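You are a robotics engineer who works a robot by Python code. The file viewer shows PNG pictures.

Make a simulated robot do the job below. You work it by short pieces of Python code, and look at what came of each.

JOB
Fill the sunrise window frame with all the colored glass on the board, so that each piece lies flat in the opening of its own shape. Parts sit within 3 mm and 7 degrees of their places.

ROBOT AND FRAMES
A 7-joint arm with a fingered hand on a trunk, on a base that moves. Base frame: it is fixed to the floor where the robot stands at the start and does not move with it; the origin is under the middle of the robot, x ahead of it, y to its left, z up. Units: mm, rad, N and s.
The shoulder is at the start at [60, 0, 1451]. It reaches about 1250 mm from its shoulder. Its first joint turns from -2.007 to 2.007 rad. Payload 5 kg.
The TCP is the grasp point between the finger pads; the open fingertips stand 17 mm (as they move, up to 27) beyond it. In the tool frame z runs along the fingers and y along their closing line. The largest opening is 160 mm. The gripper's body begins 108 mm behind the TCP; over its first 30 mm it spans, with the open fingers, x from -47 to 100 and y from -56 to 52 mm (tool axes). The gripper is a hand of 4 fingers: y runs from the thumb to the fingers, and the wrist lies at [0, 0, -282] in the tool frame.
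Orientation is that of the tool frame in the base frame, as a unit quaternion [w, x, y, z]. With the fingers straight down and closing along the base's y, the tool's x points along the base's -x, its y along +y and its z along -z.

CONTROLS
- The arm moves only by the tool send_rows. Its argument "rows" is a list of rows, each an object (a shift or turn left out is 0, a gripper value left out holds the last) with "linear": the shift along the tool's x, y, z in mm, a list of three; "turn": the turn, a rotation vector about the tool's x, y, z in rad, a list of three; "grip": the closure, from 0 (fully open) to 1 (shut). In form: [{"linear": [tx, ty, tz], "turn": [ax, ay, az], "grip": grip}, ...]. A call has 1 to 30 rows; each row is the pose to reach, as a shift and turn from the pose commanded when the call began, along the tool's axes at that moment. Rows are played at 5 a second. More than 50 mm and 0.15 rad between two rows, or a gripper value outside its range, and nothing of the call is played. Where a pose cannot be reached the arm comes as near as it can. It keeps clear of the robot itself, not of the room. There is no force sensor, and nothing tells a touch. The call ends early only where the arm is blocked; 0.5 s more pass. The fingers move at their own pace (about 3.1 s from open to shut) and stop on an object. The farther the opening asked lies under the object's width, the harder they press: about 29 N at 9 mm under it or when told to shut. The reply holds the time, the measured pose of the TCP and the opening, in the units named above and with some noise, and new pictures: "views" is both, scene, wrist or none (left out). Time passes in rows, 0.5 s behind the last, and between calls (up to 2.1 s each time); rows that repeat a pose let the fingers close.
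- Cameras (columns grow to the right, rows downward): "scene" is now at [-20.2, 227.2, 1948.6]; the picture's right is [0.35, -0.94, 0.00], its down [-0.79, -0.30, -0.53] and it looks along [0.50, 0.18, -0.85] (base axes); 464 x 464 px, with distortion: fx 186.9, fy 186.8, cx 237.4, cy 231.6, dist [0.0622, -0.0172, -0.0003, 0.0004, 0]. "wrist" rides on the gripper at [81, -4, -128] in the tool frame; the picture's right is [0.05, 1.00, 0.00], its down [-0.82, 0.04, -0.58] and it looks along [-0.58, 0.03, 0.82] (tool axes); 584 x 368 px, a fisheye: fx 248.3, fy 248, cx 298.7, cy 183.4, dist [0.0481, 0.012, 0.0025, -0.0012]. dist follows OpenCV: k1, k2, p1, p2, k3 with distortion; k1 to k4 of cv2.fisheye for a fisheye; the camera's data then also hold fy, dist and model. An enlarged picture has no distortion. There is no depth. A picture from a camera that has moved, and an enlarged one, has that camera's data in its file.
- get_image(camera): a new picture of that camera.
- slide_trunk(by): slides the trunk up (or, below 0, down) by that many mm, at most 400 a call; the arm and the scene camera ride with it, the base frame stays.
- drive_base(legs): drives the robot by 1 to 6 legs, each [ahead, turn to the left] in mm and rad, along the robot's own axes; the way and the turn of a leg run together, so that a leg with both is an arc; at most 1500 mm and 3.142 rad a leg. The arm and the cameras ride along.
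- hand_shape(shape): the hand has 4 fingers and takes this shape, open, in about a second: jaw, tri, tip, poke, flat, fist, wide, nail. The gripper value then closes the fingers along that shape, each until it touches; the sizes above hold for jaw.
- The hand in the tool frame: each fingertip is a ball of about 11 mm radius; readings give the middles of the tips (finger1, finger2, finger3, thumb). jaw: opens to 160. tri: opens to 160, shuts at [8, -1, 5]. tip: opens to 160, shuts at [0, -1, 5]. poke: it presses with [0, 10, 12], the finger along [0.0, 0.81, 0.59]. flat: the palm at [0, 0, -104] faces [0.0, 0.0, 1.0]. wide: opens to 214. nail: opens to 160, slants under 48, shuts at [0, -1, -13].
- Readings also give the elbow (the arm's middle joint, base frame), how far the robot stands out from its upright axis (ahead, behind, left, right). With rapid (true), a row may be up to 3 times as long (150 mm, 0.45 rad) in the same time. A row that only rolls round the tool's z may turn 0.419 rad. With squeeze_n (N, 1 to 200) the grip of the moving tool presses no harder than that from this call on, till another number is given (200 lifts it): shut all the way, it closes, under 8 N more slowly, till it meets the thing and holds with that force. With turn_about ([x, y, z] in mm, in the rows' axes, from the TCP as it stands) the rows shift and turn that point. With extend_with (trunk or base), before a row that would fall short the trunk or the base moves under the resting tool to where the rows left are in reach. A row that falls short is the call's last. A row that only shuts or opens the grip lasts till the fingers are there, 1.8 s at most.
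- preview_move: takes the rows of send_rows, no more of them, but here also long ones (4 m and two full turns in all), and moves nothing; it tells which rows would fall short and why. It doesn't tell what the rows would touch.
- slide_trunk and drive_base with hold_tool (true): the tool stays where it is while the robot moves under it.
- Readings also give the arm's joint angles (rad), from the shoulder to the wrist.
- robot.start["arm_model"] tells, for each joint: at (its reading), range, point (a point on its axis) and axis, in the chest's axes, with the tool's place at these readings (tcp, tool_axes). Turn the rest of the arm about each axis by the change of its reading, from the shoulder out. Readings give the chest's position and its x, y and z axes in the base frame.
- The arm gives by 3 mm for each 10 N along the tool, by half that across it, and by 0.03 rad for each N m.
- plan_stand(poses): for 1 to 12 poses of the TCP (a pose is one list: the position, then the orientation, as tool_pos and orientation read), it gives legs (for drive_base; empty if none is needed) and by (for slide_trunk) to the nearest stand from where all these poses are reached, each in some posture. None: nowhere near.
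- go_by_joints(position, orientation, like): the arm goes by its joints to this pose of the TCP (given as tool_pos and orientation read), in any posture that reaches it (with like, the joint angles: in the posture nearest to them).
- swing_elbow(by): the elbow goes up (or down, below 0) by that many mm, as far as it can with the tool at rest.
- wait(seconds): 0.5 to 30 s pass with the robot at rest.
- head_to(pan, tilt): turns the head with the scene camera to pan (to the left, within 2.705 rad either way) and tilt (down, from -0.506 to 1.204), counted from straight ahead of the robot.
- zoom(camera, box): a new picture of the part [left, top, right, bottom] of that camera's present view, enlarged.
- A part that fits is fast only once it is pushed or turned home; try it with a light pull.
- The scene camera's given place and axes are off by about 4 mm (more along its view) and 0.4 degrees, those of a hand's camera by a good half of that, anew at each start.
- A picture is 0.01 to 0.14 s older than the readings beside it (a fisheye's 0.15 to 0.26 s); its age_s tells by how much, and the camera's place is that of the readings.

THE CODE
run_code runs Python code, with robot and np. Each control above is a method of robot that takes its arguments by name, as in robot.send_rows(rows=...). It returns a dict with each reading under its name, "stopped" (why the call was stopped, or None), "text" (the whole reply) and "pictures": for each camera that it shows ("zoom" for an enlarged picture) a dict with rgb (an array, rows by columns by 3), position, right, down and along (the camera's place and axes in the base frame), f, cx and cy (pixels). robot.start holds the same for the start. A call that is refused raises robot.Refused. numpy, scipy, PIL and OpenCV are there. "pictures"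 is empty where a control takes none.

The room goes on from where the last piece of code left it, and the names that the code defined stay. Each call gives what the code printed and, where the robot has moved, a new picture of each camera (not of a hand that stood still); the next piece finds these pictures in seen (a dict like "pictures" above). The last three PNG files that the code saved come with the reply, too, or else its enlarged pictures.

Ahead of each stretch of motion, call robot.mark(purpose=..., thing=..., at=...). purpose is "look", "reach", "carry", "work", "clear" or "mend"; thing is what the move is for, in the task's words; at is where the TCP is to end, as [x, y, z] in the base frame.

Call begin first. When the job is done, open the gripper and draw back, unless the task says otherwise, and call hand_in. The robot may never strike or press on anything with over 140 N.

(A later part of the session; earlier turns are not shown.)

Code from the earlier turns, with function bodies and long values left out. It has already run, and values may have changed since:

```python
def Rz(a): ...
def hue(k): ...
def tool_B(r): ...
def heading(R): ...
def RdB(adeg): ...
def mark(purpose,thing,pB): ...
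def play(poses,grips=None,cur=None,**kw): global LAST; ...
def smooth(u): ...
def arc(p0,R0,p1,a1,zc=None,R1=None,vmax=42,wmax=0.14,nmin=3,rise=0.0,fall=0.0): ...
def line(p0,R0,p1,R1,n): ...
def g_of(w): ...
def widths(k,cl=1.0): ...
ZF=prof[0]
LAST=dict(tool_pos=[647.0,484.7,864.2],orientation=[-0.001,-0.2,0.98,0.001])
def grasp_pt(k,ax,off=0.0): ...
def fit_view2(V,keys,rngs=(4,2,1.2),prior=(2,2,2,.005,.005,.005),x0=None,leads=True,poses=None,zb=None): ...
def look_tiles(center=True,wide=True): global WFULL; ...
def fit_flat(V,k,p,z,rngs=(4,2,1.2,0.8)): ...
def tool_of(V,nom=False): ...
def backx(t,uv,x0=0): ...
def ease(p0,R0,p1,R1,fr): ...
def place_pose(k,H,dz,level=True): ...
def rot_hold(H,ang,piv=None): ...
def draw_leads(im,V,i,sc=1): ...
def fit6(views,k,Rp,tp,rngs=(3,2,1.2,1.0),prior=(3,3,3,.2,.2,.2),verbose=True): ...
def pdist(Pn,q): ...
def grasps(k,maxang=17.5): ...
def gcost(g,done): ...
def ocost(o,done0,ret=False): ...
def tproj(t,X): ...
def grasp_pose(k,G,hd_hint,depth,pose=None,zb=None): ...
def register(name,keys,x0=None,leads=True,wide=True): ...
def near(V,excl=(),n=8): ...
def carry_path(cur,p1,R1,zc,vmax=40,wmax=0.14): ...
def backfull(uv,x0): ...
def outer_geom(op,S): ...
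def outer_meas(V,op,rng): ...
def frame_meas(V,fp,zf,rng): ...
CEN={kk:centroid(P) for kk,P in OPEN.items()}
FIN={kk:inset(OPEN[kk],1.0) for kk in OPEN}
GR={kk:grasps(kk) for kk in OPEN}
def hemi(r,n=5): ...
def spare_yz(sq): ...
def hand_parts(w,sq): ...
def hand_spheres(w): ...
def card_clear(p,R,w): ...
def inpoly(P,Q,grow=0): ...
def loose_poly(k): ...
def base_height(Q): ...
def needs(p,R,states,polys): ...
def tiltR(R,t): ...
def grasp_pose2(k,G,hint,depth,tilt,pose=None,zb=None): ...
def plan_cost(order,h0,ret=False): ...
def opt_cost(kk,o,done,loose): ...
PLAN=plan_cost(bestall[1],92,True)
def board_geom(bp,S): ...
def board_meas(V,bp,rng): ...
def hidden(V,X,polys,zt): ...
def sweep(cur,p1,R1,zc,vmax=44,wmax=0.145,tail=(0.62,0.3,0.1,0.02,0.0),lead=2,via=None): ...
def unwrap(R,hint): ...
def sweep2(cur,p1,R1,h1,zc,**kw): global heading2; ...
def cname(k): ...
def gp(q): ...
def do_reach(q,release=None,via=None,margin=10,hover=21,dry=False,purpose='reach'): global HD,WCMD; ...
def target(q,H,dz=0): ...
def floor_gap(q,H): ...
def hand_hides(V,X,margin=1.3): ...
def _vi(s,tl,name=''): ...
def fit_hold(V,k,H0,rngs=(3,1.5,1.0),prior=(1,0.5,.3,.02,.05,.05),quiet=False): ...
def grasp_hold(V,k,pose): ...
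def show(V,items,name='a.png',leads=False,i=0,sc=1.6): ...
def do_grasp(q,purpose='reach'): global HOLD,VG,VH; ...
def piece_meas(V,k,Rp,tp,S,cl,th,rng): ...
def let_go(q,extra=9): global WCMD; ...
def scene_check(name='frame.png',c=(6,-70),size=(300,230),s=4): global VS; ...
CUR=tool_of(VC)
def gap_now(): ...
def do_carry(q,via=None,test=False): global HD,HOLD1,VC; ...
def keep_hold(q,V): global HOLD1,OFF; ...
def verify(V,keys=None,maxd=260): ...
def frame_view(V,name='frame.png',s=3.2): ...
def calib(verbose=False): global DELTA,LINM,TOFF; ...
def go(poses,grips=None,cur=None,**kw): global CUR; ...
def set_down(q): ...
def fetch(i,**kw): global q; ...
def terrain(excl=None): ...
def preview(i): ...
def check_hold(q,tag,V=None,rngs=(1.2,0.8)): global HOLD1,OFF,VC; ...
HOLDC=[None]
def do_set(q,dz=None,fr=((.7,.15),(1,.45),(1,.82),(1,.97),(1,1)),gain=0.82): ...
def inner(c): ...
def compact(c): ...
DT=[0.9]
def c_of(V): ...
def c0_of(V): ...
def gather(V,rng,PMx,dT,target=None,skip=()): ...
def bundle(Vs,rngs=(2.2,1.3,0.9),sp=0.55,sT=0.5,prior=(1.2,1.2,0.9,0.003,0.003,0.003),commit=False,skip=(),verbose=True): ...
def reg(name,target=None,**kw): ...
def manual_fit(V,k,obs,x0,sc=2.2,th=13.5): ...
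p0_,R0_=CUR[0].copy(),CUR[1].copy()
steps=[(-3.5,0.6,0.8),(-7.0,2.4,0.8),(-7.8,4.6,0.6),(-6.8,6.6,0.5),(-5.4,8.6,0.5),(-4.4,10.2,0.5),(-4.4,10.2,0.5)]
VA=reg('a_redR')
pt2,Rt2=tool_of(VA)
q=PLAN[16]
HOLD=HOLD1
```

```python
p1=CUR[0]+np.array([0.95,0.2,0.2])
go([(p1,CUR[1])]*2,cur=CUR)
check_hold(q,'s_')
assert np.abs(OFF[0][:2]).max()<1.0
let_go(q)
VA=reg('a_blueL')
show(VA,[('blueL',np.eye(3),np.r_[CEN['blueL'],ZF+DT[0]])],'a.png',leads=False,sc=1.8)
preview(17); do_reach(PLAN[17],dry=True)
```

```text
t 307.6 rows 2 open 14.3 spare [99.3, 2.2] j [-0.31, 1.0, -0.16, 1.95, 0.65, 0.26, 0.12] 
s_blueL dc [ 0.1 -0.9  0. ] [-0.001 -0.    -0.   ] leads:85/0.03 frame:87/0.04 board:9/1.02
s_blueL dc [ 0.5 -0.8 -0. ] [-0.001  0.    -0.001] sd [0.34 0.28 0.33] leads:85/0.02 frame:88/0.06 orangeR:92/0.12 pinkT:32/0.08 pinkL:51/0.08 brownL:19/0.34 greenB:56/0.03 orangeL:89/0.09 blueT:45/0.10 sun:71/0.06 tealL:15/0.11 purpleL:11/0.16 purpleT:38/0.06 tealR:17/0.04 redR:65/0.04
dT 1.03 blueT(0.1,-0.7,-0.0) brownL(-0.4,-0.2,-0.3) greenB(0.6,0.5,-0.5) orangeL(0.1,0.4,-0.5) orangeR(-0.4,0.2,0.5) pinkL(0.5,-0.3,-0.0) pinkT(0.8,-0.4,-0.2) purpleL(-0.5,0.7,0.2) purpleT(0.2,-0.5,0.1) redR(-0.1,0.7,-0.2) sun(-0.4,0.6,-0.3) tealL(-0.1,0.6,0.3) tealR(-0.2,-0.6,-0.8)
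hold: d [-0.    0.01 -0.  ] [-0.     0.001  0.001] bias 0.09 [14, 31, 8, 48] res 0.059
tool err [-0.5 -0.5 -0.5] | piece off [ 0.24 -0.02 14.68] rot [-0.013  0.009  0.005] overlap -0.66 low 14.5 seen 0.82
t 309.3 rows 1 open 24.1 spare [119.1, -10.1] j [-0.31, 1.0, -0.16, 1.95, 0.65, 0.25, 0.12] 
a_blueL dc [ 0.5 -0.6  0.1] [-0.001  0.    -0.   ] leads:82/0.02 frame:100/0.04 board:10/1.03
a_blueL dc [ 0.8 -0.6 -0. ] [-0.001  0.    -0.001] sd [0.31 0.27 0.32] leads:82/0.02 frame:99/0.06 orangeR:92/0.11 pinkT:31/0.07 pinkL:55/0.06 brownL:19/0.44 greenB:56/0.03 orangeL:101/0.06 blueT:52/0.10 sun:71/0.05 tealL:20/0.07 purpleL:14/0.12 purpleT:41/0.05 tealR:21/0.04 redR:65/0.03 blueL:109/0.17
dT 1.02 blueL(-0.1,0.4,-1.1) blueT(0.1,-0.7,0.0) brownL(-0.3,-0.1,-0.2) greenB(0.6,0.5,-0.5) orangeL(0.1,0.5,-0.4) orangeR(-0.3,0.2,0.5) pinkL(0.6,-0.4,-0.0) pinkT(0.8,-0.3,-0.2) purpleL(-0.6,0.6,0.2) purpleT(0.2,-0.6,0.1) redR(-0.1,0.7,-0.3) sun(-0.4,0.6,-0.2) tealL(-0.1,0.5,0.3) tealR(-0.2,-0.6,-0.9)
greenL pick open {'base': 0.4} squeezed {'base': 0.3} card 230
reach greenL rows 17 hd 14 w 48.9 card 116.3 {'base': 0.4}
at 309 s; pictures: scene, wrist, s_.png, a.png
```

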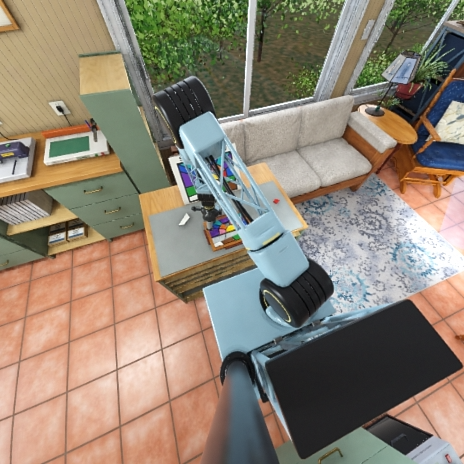

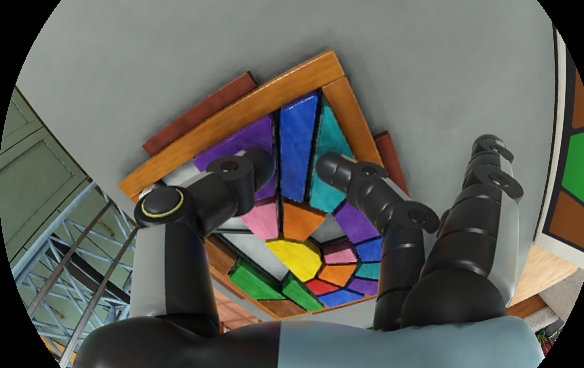

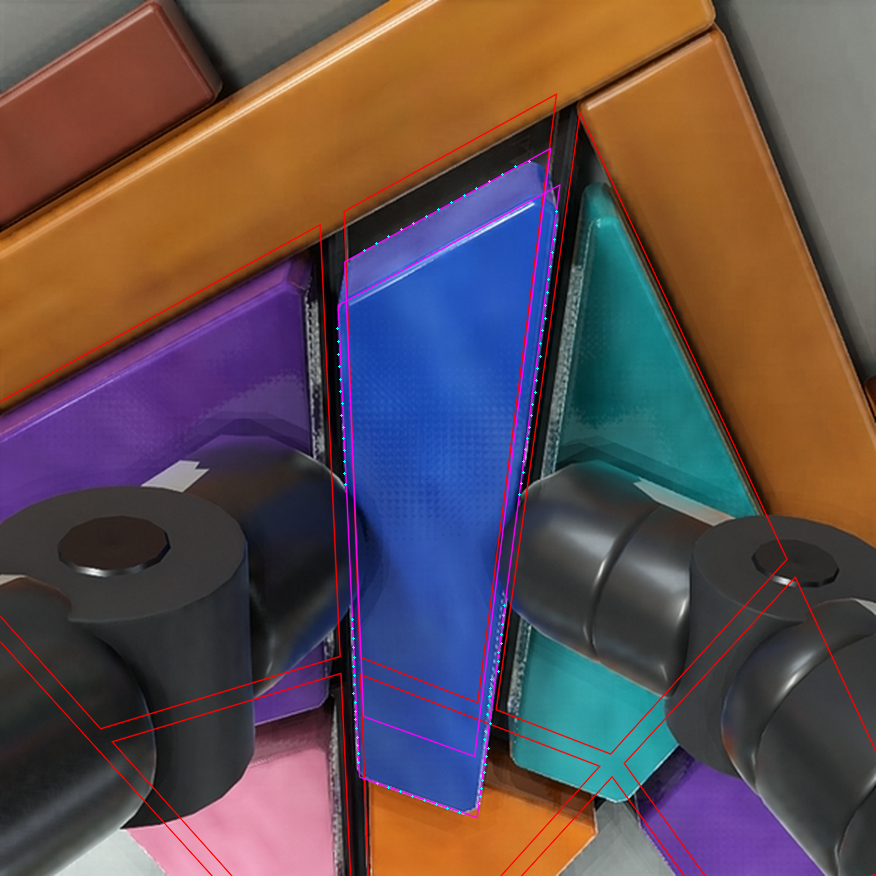

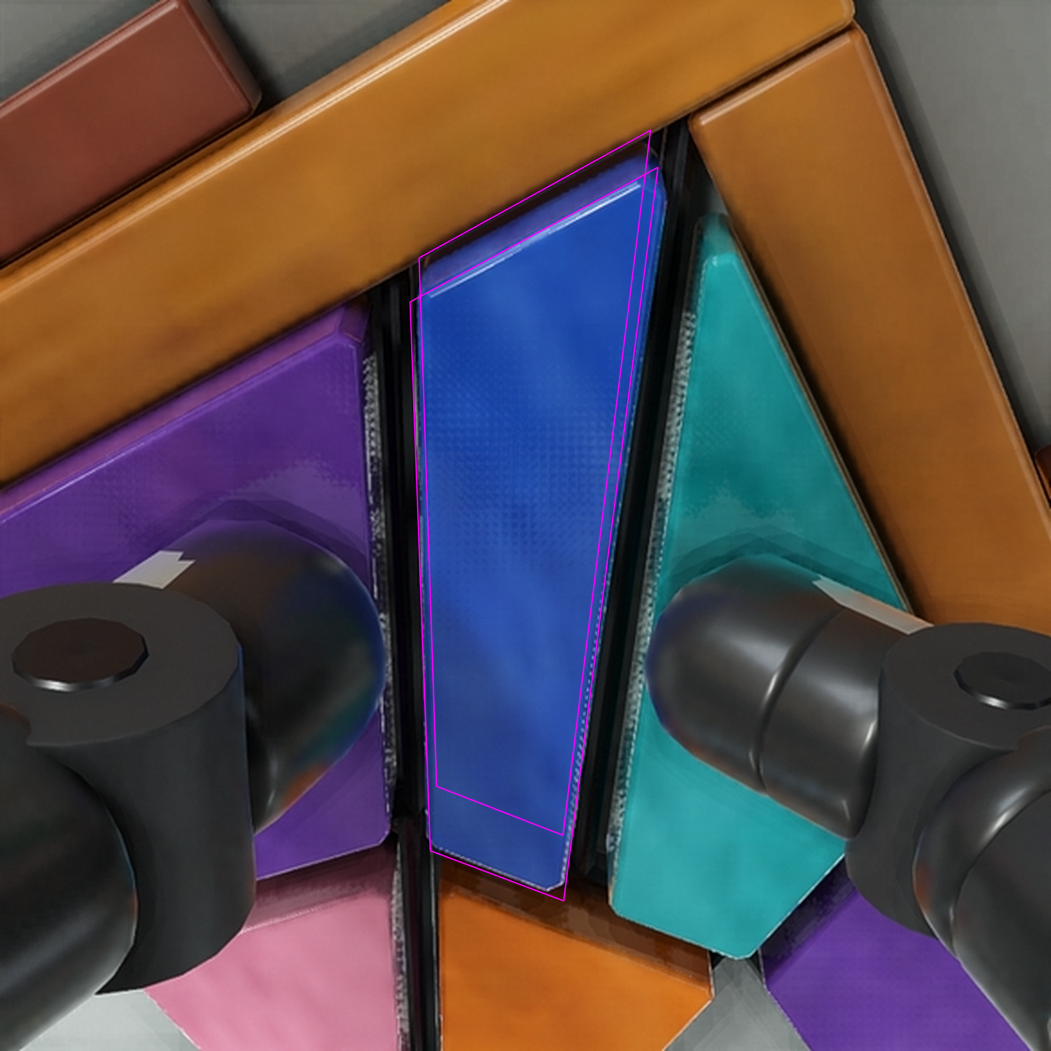

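```python
bundle([VA],commit=True,verbose=False)
q=PLAN[17]; q['depth']=9.4
do_reach(q); do_grasp(q); do_carry(q); frame_view(VC); print(floor_gap(q,HOLD1))
```

```text
reach greenL rows 17 hd 14 w 48.9 card 116.3 {'base': 0.4}
t 313.7 rows 17 open 46.0 spare [123.9, -14.9] j [0.27, 1.03, -0.26, 1.89, 0.76, 0.33, 0.15] 
h_greenL dc [ 1.2 -1.  -0.9] [-0.004  0.001 -0.002] redT:124/0.03 frame:19/0.05 board:49/0.16
piece moved [0.2 0.5] -0.1 seen 0.97 res 0.04
hover err [ 1.4 -1.2  0.1]
t 316.3 rows 6 open 32.3 spare [110.0, -3.2] j [0.32, 1.06, -0.2, 1.88, 0.78, 0.28, 0.12] 
g_greenL dc [ 0.7 -0.2 -1.6] [-0.005 -0.004 -0.001] redT:124/0.02 frame:14/0.03 board:17/0.13
hold: d [-0.25  0.   -0.  ] [-0.001  0.001 -0.001] bias -0.02 [26, 38, 25, 43] res 0.049
grasp err [-0.4 -0.5 -0.6] depth 10.0 gap 35.8 of 38.9 piece moved [ 0.1 -0.2] 0.1 seen 0.85 res 0.05
carry greenL rows 22 card 231.3 {'base': 5.1, 'brownL': 13.7, 'purpleL': 14.3, 'whiteB': 13.7}
t 321.6 rows 22 open 32.2 spare [95.1, 4.5] j [-0.47, 0.97, -0.3, 2.18, 1.57, 0.28, 1.82] 
c_greenL dc [ 0.6 -0.7  0.2] [-0.001  0.004  0.002] leads:40/0.01 frame:78/0.03 board:28/0.27
c_greenL dc [-0.2 -0.9  0.2] [0.    0.001 0.001] sd [0.36 0.28 0.17] leads:42/0.03 frame:78/0.06 pinkT:25/0.08 pinkL:88/0.03 brownL:14/0.07 greenB:40/0.03 orangeL:82/0.07 sun:43/0.04 tealL:67/0.04 purpleL:34/0.03 whiteB:35/0.02 purpleT:58/0.03 blueL:66/0.03
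dT 1.11 blueL(-0.1,0.5,-0.8) brownL(-0.2,-0.0,-0.3) greenB(0.3,0.2,-0.3) orangeL(0.3,0.7,-0.8) pinkL(0.4,-0.1,0.3) pinkT(1.1,0.2,-0.1) purpleL(-0.6,0.7,0.2) purpleT(0.5,-1.0,-0.0) sun(-0.4,0.5,-0.2) tealL(0.3,0.4,0.4) whiteB(0.2,-0.1,-0.0)
hold: d [ 0.07 -0.15 -0.  ] [-0.004  0.001 -0.001] bias -0.04 [9, 37, 25, 47] res 0.027
tool err [-1.3  1.5  1.2] | piece off [-1.32  1.66 19.52] rot [0.012 0.011 0.002] overlap 0.75 low 19.0 seen 0.76
(14.333461835355934, {'base': 5.1046450459882635, 'brownL': 13.73346183535591, 'purpleL': 14.333461835355934, 'whiteB': 13.73346183535591})
at 322 s; pictures: scene, wrist, grasp.png, c_.png, frame.png
```

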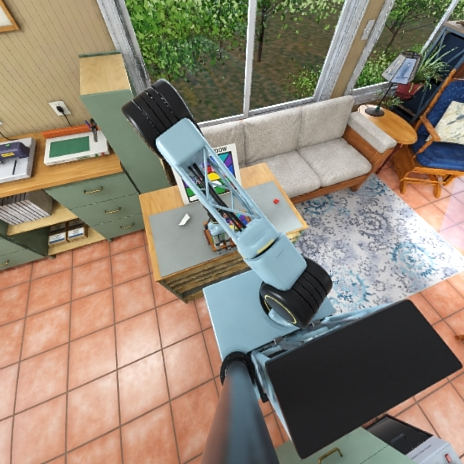

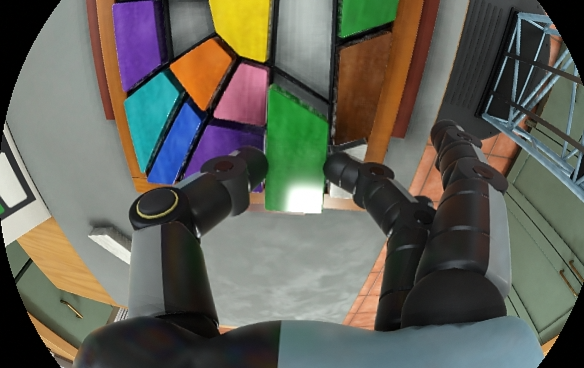

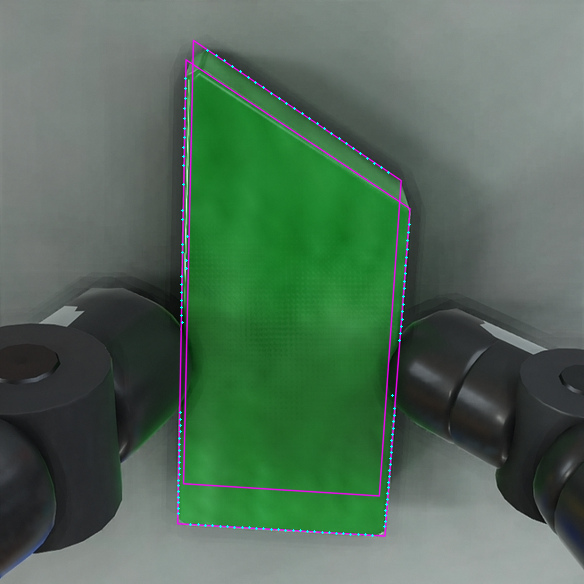

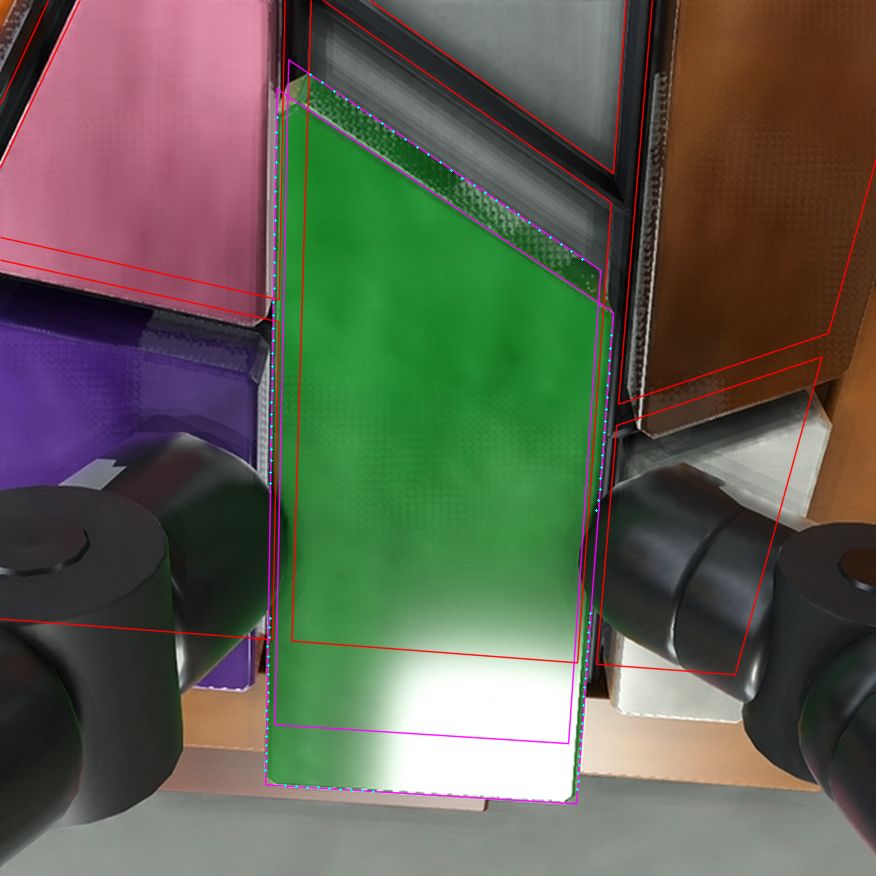

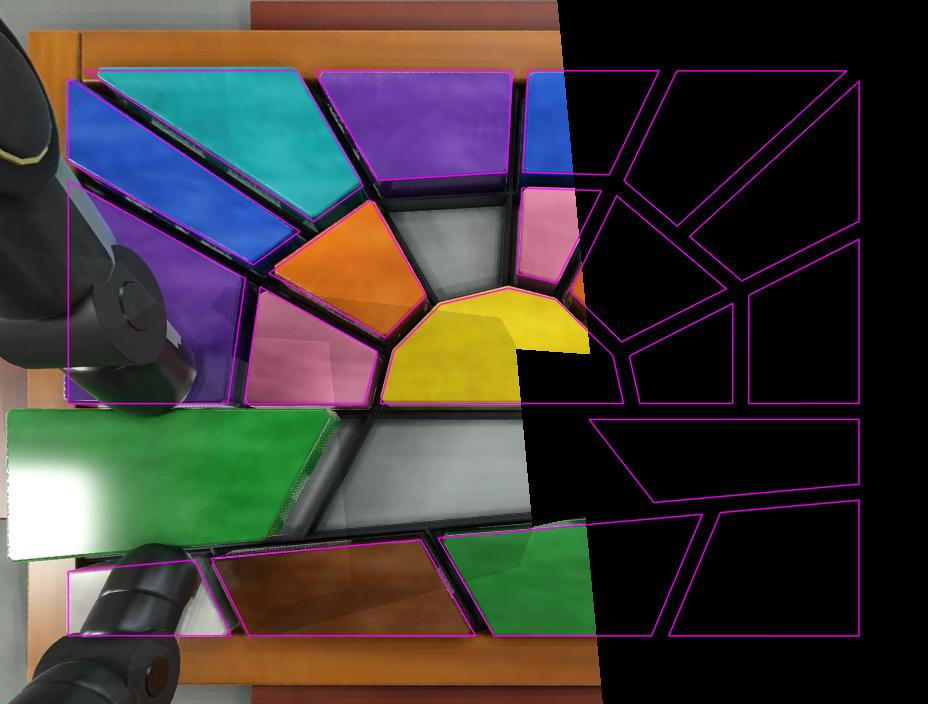

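```python
print(compact(do_set.__code__))
```

```text
q 'k' BINARY_SUBSCR k floor_gap q HOLD1 CALL:2 UNPACK_SEQUENCE:2 d, nd dz to L1 d 0.3 + to L2 dz dz tool_of VC CALL:1 cur target q HOLD1 dz CALL:3 UNPACK_SEQUENCE:2 pP, RP pP None 2 COPY:3 COPY:3 COPY:3 BINARY_SLICE 1 gain - OFF 0 BINARY_SUBSCR None 2 BINARY_SLICE * += SWAP:4 SWAP:3 SWAP:2 STORE_SLICE fr GET_ITER f fz SWAP:3 BUILD_LIST:0 SWAP:2 GET_ITER to L4 UNPACK_SEQUENCE:2 f, fz np r_ cur 0 BINARY_SUBSCR pP, cur 0 BINARY_SUBSCR - f * + None 2 BINARY_SLICE cur 0 BINARY_SUBSCR 2 BINARY_SUBSCR pP, cur 0 BINARY_SUBSCR - 2 BINARY_SUBSCR fz * + BUILD_TUPLE:2 BINARY_SUBSCR Slerp 0 1 BUILD_LIST:2 Rot from_matrix cur 1 BINARY_SUBSCR RP BUILD_LIST:2 CALL:1 CALL:2 f CALL:1 as_matrix CALL:0 BUILD_TUPLE:2 LIST_APPEND:2 to L3 END_FOR POP_TOP path f fz print 'set' k 'dz' round dz 1 CALL:2 CALL:4 POP_TOP go path, cur ('cur',) CALL_KW:2 POP_TOP check_hold q 's_' CALL:2 POP_TOP dz, q 'dz' STORE_SUBSCR None SWAP:2 POP_TOP SWAP:3 fz f RERAISE:0
at 322 s; pictures: none, as the robot has not moved
```

```python
def set_bias(q,dz,bias,fr=((0.7,0.3),(1,0.7),(1,0.95),(1,1),(1,1))):
    global OFF,HOLD
    HOLD=HOLD1; HOLDC[0]=HOLD
    OFF=(np.r_[bias,OFF[0][2]],OFF[1]); do_set(q,dz=dz,fr=fr,gain=0)
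set_bias(q,15.1,(0.25,0.2))
```

```text
set greenL dz 15.1
t 322.7 rows 5 open 32.2 spare [95.1, 4.5] j [-0.47, 0.98, -0.3, 2.18, 1.57, 0.27, 1.82] 
s_greenL dc [-0.7 -0.4  0. ] [-0.     0.001  0.001] leads:39/0.01 frame:78/0.04 board:24/0.17
s_greenL dc [-1.4 -0.6 -0.1] [ 0.001 -0.     0.001] sd [0.37 0.28 0.17] leads:36/0.03 frame:78/0.05 pinkT:28/0.08 pinkL:88/0.04 brownL:12/0.09 greenB:41/0.03 orangeL:82/0.06 sun:43/0.03 tealL:67/0.04 purpleL:31/0.03 whiteB:33/0.01 purpleT:58/0.03 blueL:65/0.04
dT 1.12 blueL(-0.1,0.5,-0.8) brownL(-0.2,-0.0,-0.3) greenB(0.3,0.3,-0.3) orangeL(0.3,0.8,-0.7) pinkL(0.4,-0.1,0.2) pinkT(1.1,0.2,-0.1) purpleL(-0.7,0.7,0.2) purpleT(0.5,-1.0,-0.0) sun(-0.3,0.5,-0.2) tealL(0.3,0.5,0.4) whiteB(0.2,-0.1,-0.1)
hold: d [-0.  0. -0.] [-0. -0. -0.] bias -0.04 [9, 35, 25, 47] res 0.038
tool err [ 0.2 -0.4  0.3] | piece off [ 0.51 -0.3  15.37] rot [0.008 0.003 0.002] overlap -0.41 low 15.1 seen 0.74
at 323 s; pictures: scene, wrist, s_.png
```

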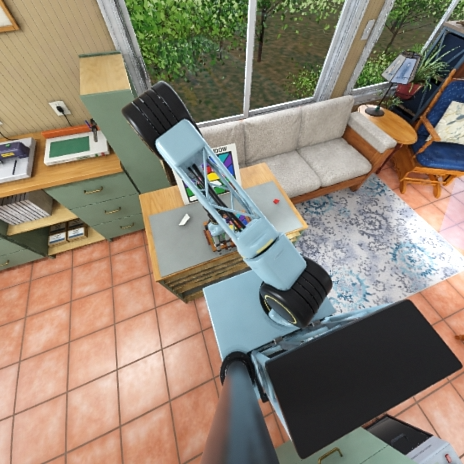

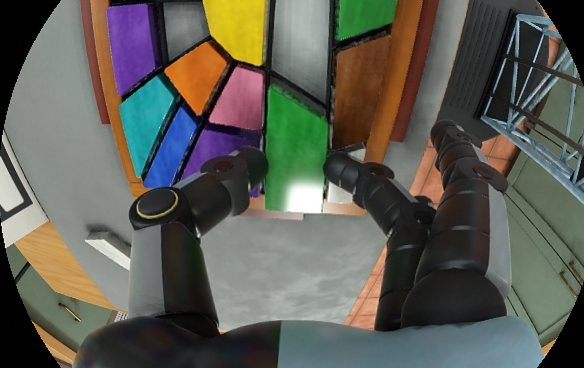

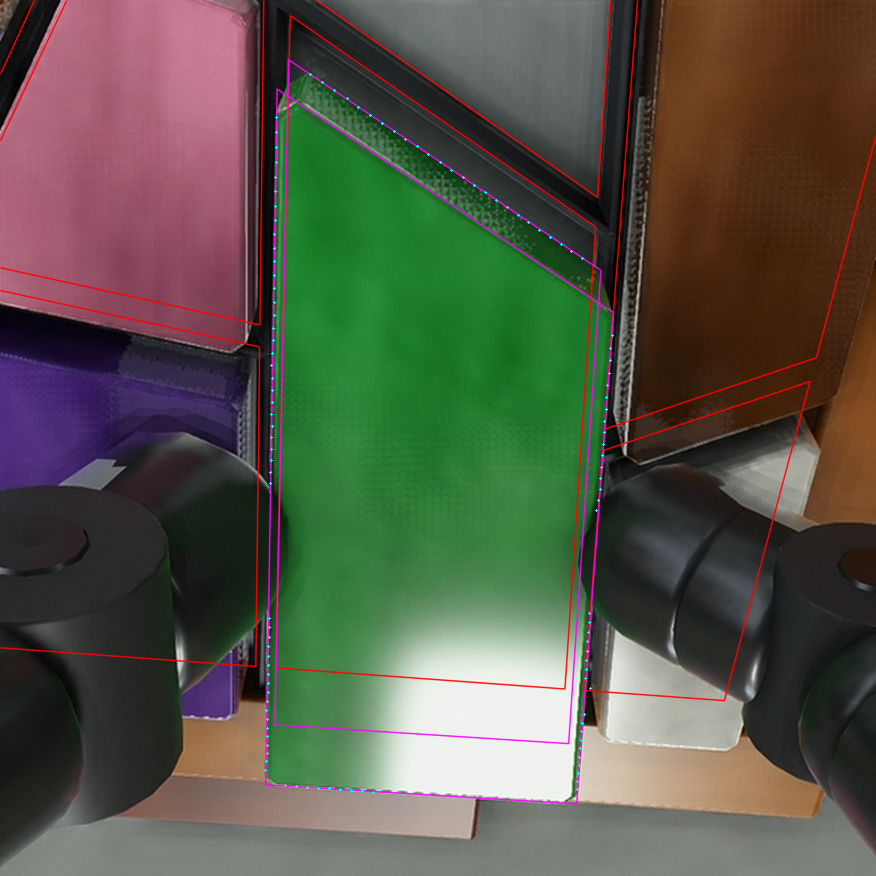

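```python
let_go(q)
VA=reg('a_greenL')
show(VA,[('greenL',np.eye(3),np.r_[CEN['greenL'],ZF+DT[0]])],'a.png',leads=False,sc=1.8)
preview(18); do_reach(PLAN[18],dry=True); print(GR['redT'], np.round(FIN['redT'],1))
```

```text
t 324.2 rows 1 open 43.7 spare [121.2, -12.2] j [-0.47, 0.98, -0.3, 2.18, 1.57, 0.27, 1.82] 
a_greenL dc [-0.9 -0.4 -0. ] [-0.     0.001  0.001] leads:50/0.02 frame:80/0.04 board:26/0.23
a_greenL dc [-1.6 -0.6 -0.1] [ 0.001 -0.     0.001] sd [0.35 0.26 0.17] leads:51/0.03 frame:80/0.05 pinkT:27/0.08 pinkL:88/0.08 brownL:14/0.07 greenB:41/0.03 orangeL:82/0.07 sun:43/0.04 tealL:67/0.04 purpleL:33/0.04 whiteB:40/0.02 purpleT:58/0.03 blueL:62/0.03 greenL:116/0.04
dT 1.09 blueL(-0.1,0.5,-0.8) brownL(-0.1,-0.0,-0.3) greenB(0.4,0.3,-0.3) greenL(-0.1,-0.4,-0.4) orangeL(0.4,0.8,-0.7) pinkL(0.5,-0.1,0.2) pinkT(1.1,0.2,-0.1) purpleL(-0.7,0.7,0.2) purpleT(0.5,-1.0,-0.0) sun(-0.3,0.6,-0.1) tealL(0.3,0.5,0.4) whiteB(0.2,-0.1,-0.0)
redT pick open {'base': 0.3} squeezed {'base': 0.3} card 188
reach redT rows 19 hd -59 w 38.5 card 180.6 {'base': 0.3}
[{'k': 'redT', 'edges': ('r2i', 'r3i'), 'ax': 13.522752989933593, 'al': np.float64(16.508959954436072), 'off': np.float64(0.0), 'C': [array([-13.17569274,  -3.28517046]), array([15.11666072,  3.51910667])], 'N': [array([-0.86574852, -0.50047926]), array([ 0.9986421 , -0.05209555])], 'm': np.float64(10.051204031982227), 'w': np.float64(29.0990627206517), 'blk': {'orangeL', 'pinkT'}}, {'k': 'redT', 'edges': ('s2', 'g2'), 'ax': 98.47818286896532, 'al': np.float64(4.998061197535305), 'off': np.float64(0.0), 'C': [array([  2.43660025, -15.81930368]), array([-1.78427693, 12.49699824])], 'N': [array([ 0.23304218, -0.97246663]), array([-0.06070224,  0.99815592])], 'm': np.float64(7.556505864768866), 'w': np.float64(28.62915923723775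), 'blk': {'purpleT', 'sun'}}] [[-18.1 -21.2]
 [ -1.4 -50. ]
 [ 17.7 -45.5]
 [ 19.1 -18.9]]
at 324 s; pictures: scene, wrist, a.png
```

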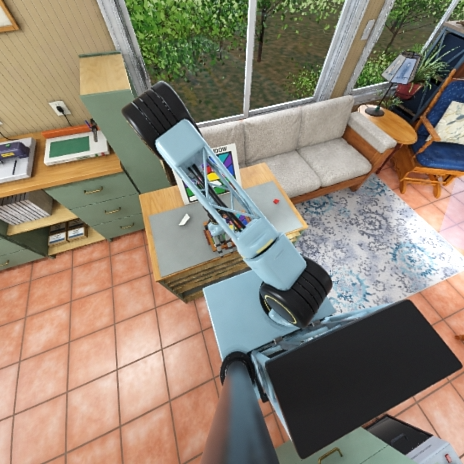

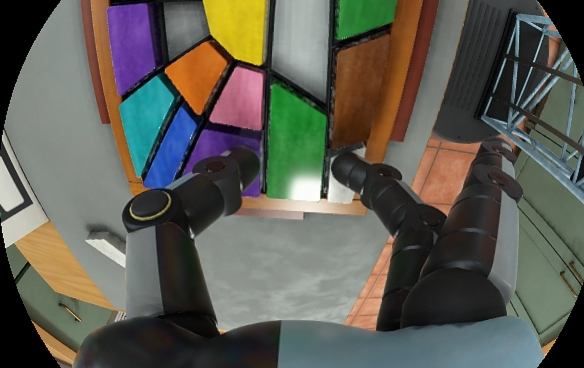

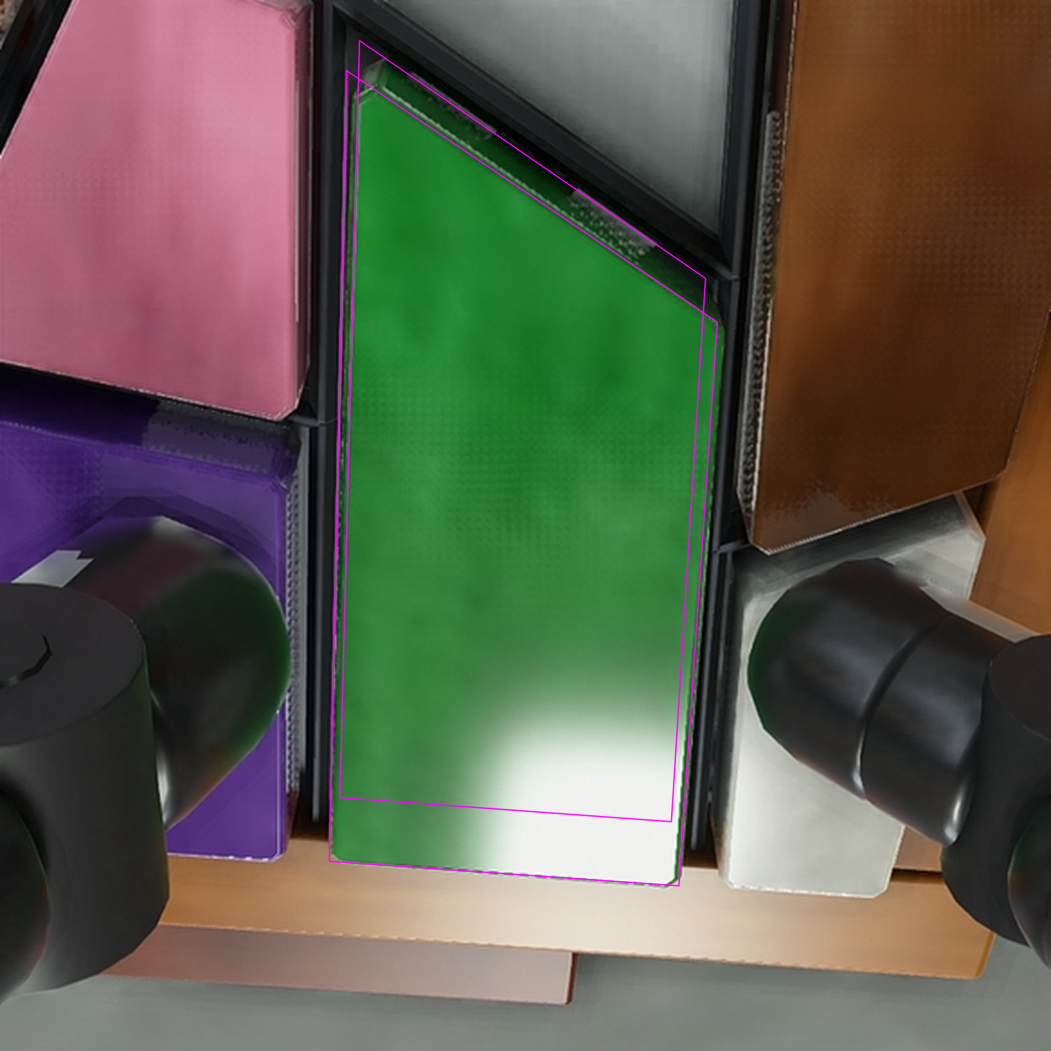

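```python
bundle([VA],commit=True,verbose=False)
q=PLAN[18]; q['depth']=9.0
do_reach(q); do_grasp(q); do_carry(q); frame_view(VC); print(floor_gap(q,HOLD1))
```

```text
reach redT rows 19 hd -59 w 38.5 card 180.6 {'base': -0.1}
t 328.8 rows 19 open 39.0 spare [124.8, -15.1] j [0.13, 1.23, -0.59, 1.55, 0.97, 0.7, 1.38] 
h_redT dc [-2.  -0.8 -0.4] [-0.001  0.     0.   ] board:52/0.01
piece moved [-1.1  1.2] -0.2 seen 1.0 res 0.02
hover err [-0.2 -1.5 -0.6]
t 331.6 rows 6 open 24.3 spare [107.8, -3.0] j [0.14, 1.26, -0.57, 1.53, 0.98, 0.68, 1.38] 
g_redT dc [-1.2  0.  -0. ] [ 0.  0. -0.] board:43/0.01
hold: d [-1.09  0.27 -0.  ] [ 0.001  0.    -0.   ] bias 0.09 [36, 0, 28, 24] res 0.021
grasp err [-0.3 -0.4  1. ] depth 8.0 gap 23.5 of 28.5 piece moved [-0.8 -0.8] 0.0 seen 0.71 res 0.02
carry redT rows 29 card 125.3 {'sun': 12.2, 'purpleT': 11.6}
t 337.7 rows 29 open 24.0 spare [105.8, -0.7] j [-0.02, 0.97, 0.0, 2.01, 0.14, 0.17, -0.28] 
c_redT dc [-1.3  0.8  0.6] [-0.001 -0.005  0.002] leads:54/0.03 frame:131/0.06 board:20/0.58
c_redT dc [-0.1  0.6  0.5] [ 0.    -0.002  0.001] sd [0.27 0.31 0.15] leads:54/0.01 frame:131/0.08 orangeR:78/0.11 pinkT:58/0.06 pinkL:105/0.28 brownL:31/0.10 greenB:35/0.02 orangeL:56/0.04 blueT:69/0.06 purpleR:52/0.04 sun:25/0.05 tealL:75/0.04 blueR:48/0.02 purpleL:101/0.12 whiteB:37/0.01 purpleT:26/0.02 tealR:80/0.03 redR:30/0.04 blueL:80/0.07 greenL:62/0.08
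dT 1.24 blueL(-0.3,0.6,-0.9) blueR(-0.5,-0.4,0.9) blueT(-0.3,-0.9,0.0) brownL(-0.2,-0.0,-0.1) greenB(0.3,0.5,-0.4) greenL(-0.5,-0.1,-0.6) orangeL(0.2,0.6,-0.7) orangeR(-0.1,0.4,0.2) pinkL(1.0,-0.3,0.0) pinkT(0.9,0.5,0.0) purpleL(-0.5,0.6,0.0) purpleR(-0.1,0.8,0.2) purpleT(0.5,-0.9,-0.1) redR(0.1,0.7,-0.3) sun(-0.3,0.4,-0.1) tealL(-0.0,0.6,0.3) tealR(-0.6,-0.5,-0.6) whiteB(0.2,0.1,0.0)
hold: d [0.27 0.2  0.  ] [ 0.008  0.018 -0.008] bias 0.07 [36, 0, 28, 23] res 0.027
tool err [ 0.1  2.8 -0.9] | piece off [-0.45  2.78 15.3 ] rot [-0.027  0.018  0.004] overlap 1.86 low 14.6 seen 0.7
(12.24616152674298, {'base': -1.0893885228880436, 'sun': 12.24616152674298, 'purpleT': 11.646161526742958})
at 338 s; pictures: scene, wrist, grasp.png, c_.png, frame.png
```

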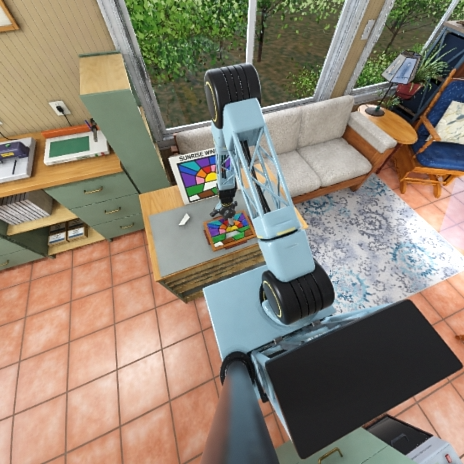

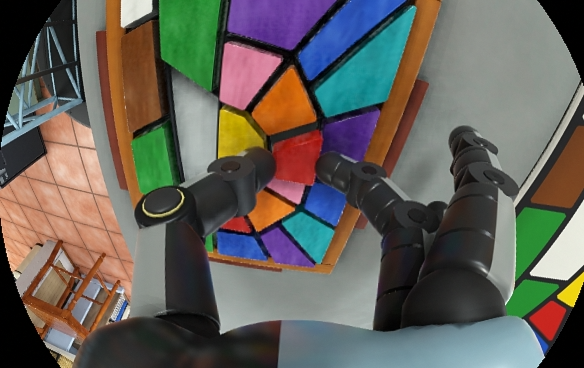

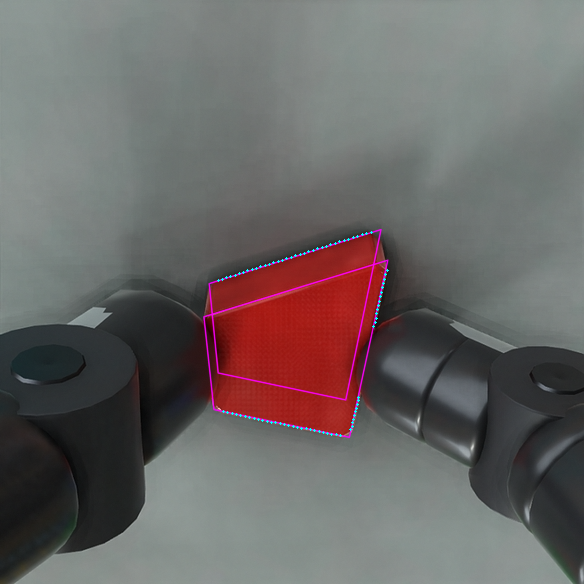

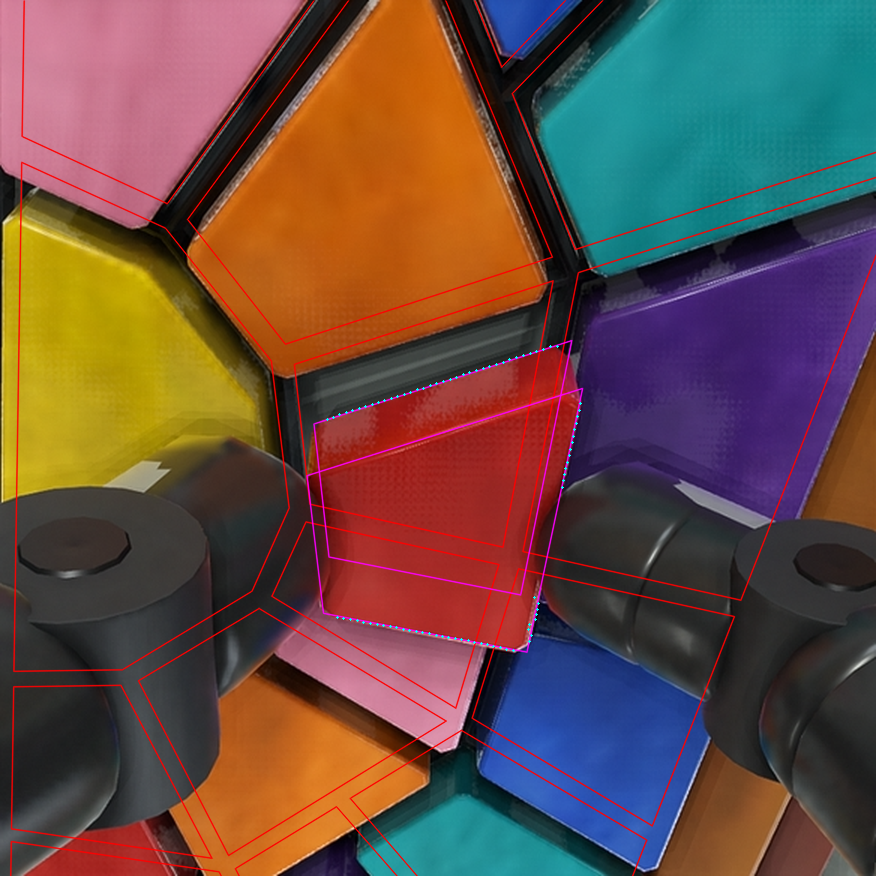

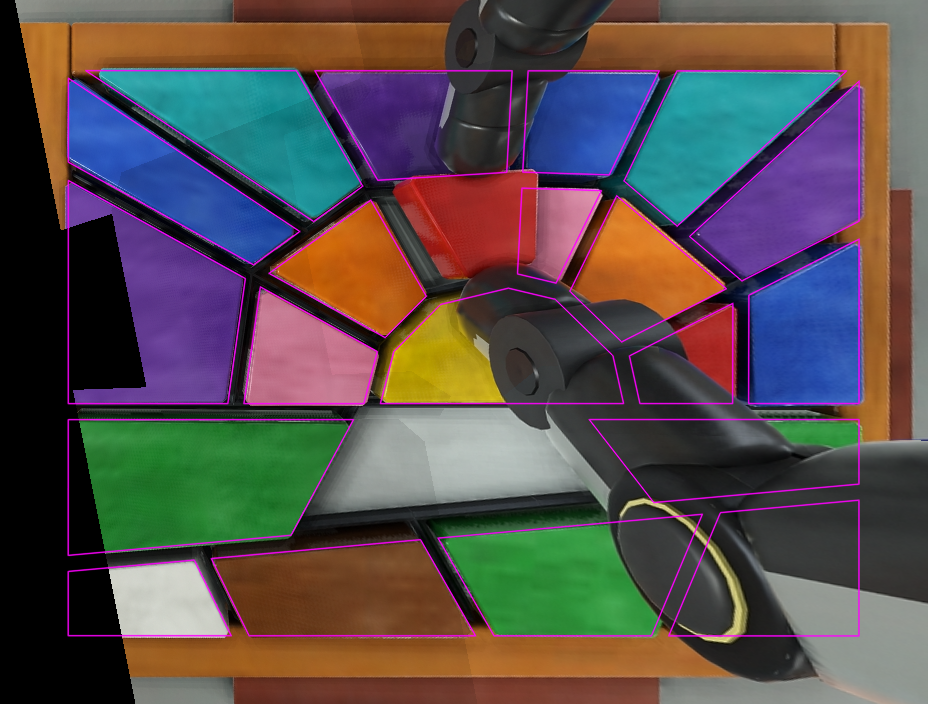

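```python
set_bias(q,13.2,(0.0,0.3))
```

```text
set redT dz 13.2
t 338.9 rows 5 open 24.0 spare [105.8, -0.7] j [-0.02, 0.97, -0.0, 2.02, 0.14, 0.14, -0.28] 
s_redT dc [-0.4 -0.1 -0.3] [ 0.001 -0.003  0.002] leads:58/0.02 frame:130/0.05 board:20/0.61
s_redT dc [ 1.2  0.1 -0.4] [ 0.    -0.     0.002] sd [0.29 0.31 0.14] leads:42/0.01 frame:130/0.09 orangeR:82/0.13 pinkT:60/0.09 pinkL:105/0.20 brownL:31/0.16 greenB:33/0.02 orangeL:56/0.04 blueT:66/0.06 purpleR:52/0.03 sun:23/0.06 tealL:75/0.05 blueR:52/0.02 purpleL:84/0.05 whiteB:36/0.01 purpleT:26/0.01 tealR:80/0.02 redR:34/0.06 blueL:80/0.08 greenL:62/0.09
dT 1.18 blueL(-0.3,0.6,-0.9) blueR(-0.5,-0.4,1.0) blueT(-0.2,-0.9,0.1) brownL(-0.3,-0.0,-0.0) greenB(0.3,0.5,-0.4) greenL(-0.5,-0.1,-0.6) orangeL(0.2,0.7,-0.8) orangeR(-0.1,0.4,0.3) pinkL(0.9,-0.4,0.0) pinkT(0.8,0.4,-0.1) purpleL(-0.6,0.6,-0.0) purpleR(-0.1,0.8,0.2) purpleT(0.5,-0.9,-0.1) redR(0.0,0.7,-0.2) sun(-0.3,0.6,0.0) tealL(-0.1,0.6,0.2) tealR(-0.5,-0.4,-0.6) whiteB(0.2,0.0,0.0)
hold: d [ 0.01 -0.21  0.  ] [0.002 0.001 0.008] bias 0.03 [36, 0, 28, 24] res 0.081
tool err [ 0.3 -0.7 -0.3] | piece off [ 0.37 -0.45 12.93] rot [-0.017  0.013  0.004] overlap -0.44 low 12.5 seen 0.71
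at 339 s; pictures: scene, wrist, s_.png
```

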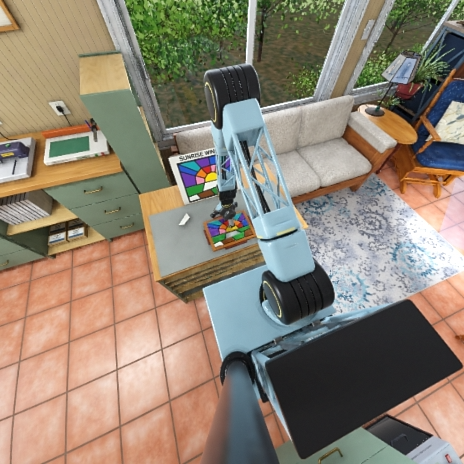

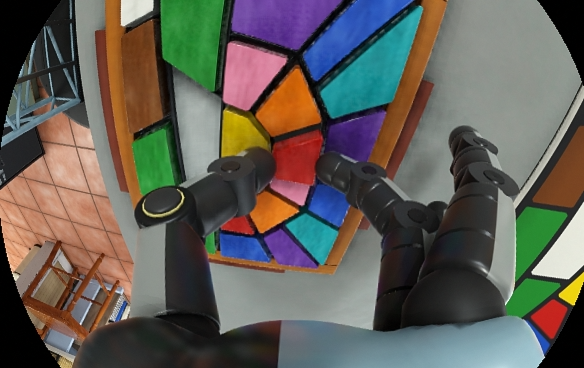

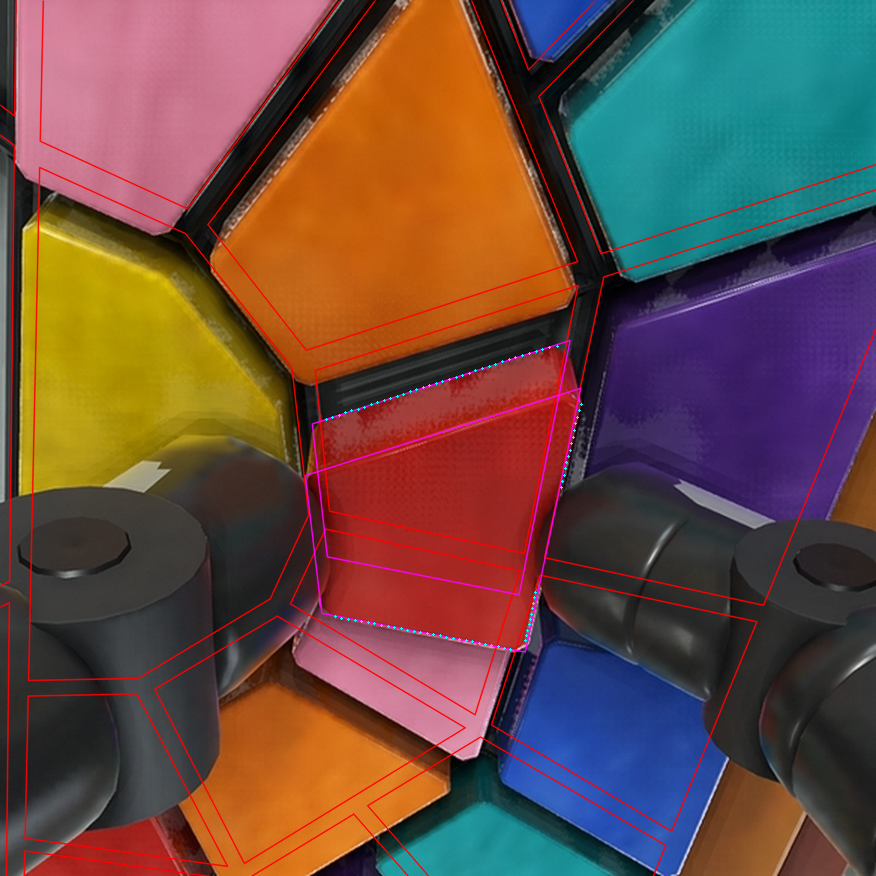

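```python
let_go(q)
VA=reg('a_redT')
show(VA,[('redT',np.eye(3),np.r_[CEN['redT'],ZF+DT[0]])],'a.png',leads=False,sc=2.2)
preview(19); do_reach(PLAN[19],dry=True); print(GR['whiteM'], np.round(FIN['whiteM'],1))
```

```text
t 340.6 rows 1 open 32.0 spare [124.1, -13.5] j [-0.02, 0.97, -0.0, 2.02, 0.14, 0.14, -0.28] 
a_redT dc [-0.4 -0.1 -0.3] [ 0.    -0.004  0.002] leads:36/0.02 frame:128/0.05 board:18/0.55
a_redT dc [ 1.2 -0.1 -0.4] [ 0.    -0.001  0.002] sd [0.29 0.31 0.15] leads:37/0.01 frame:130/0.10 orangeR:87/0.11 pinkT:61/0.08 pinkL:105/0.21 brownL:31/0.12 greenB:32/0.02 orangeL:56/0.06 blueT:73/0.07 purpleR:52/0.03 sun:26/0.07 tealL:75/0.06 blueR:52/0.02 purpleL:85/0.05 whiteB:36/0.01 purpleT:29/0.01 tealR:80/0.02 redR:40/0.04 blueL:80/0.07 greenL:62/0.09 redT:88/0.12
dT 1.20 blueL(-0.3,0.6,-0.9) blueR(-0.5,-0.4,1.0) blueT(-0.3,-1.0,0.0) brownL(-0.3,-0.0,-0.1) greenB(0.3,0.5,-0.4) greenL(-0.5,-0.1,-0.6) orangeL(0.2,0.6,-0.5) orangeR(-0.0,0.4,0.3) pinkL(0.9,-0.4,0.0) pinkT(0.8,0.4,-0.1) purpleL(-0.6,0.6,-0.0) purpleR(-0.1,0.8,0.2) purpleT(0.4,-0.9,-0.1) redR(0.0,0.7,-0.3) redT(0.1,0.4,-0.0) sun(-0.3,0.6,0.1) tealL(-0.0,0.5,0.2) tealR(-0.5,-0.5,-0.6) whiteB(0.2,0.1,0.0)
whiteM pick open {'base': 0.4} squeezed {'base': 0.3} card 77
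reach whiteM rows 14 hd 134 w 41.2 card 61.1 {'base': 0.4}
[{'k': 'whiteM', 'edges': ('SL', 'H'), 'ax': 92.57929777696569, 'al': np.float64(2.5711341910915375), 'off': np.float64(0.0), 'C': [array([  0.61202538, -14.15065003]), array([-0.79127887, 17.00088671])], 'N': [array([ 0.08977098, -0.99596243]), array([-1.42481452e-04,  9.99999990e-01])], 'm': np.float64(28.93952522397644), 'w': np.float64(31.183128517768974), 'blk': {'brownL', 'greenB', 'sun'}}] [[ -22.8  -91.1]
 [ -42.  -126.7]
 [  59.4 -117.6]
 [  38.8  -91.1]]
at 341 s; pictures: scene, wrist, a.png
```

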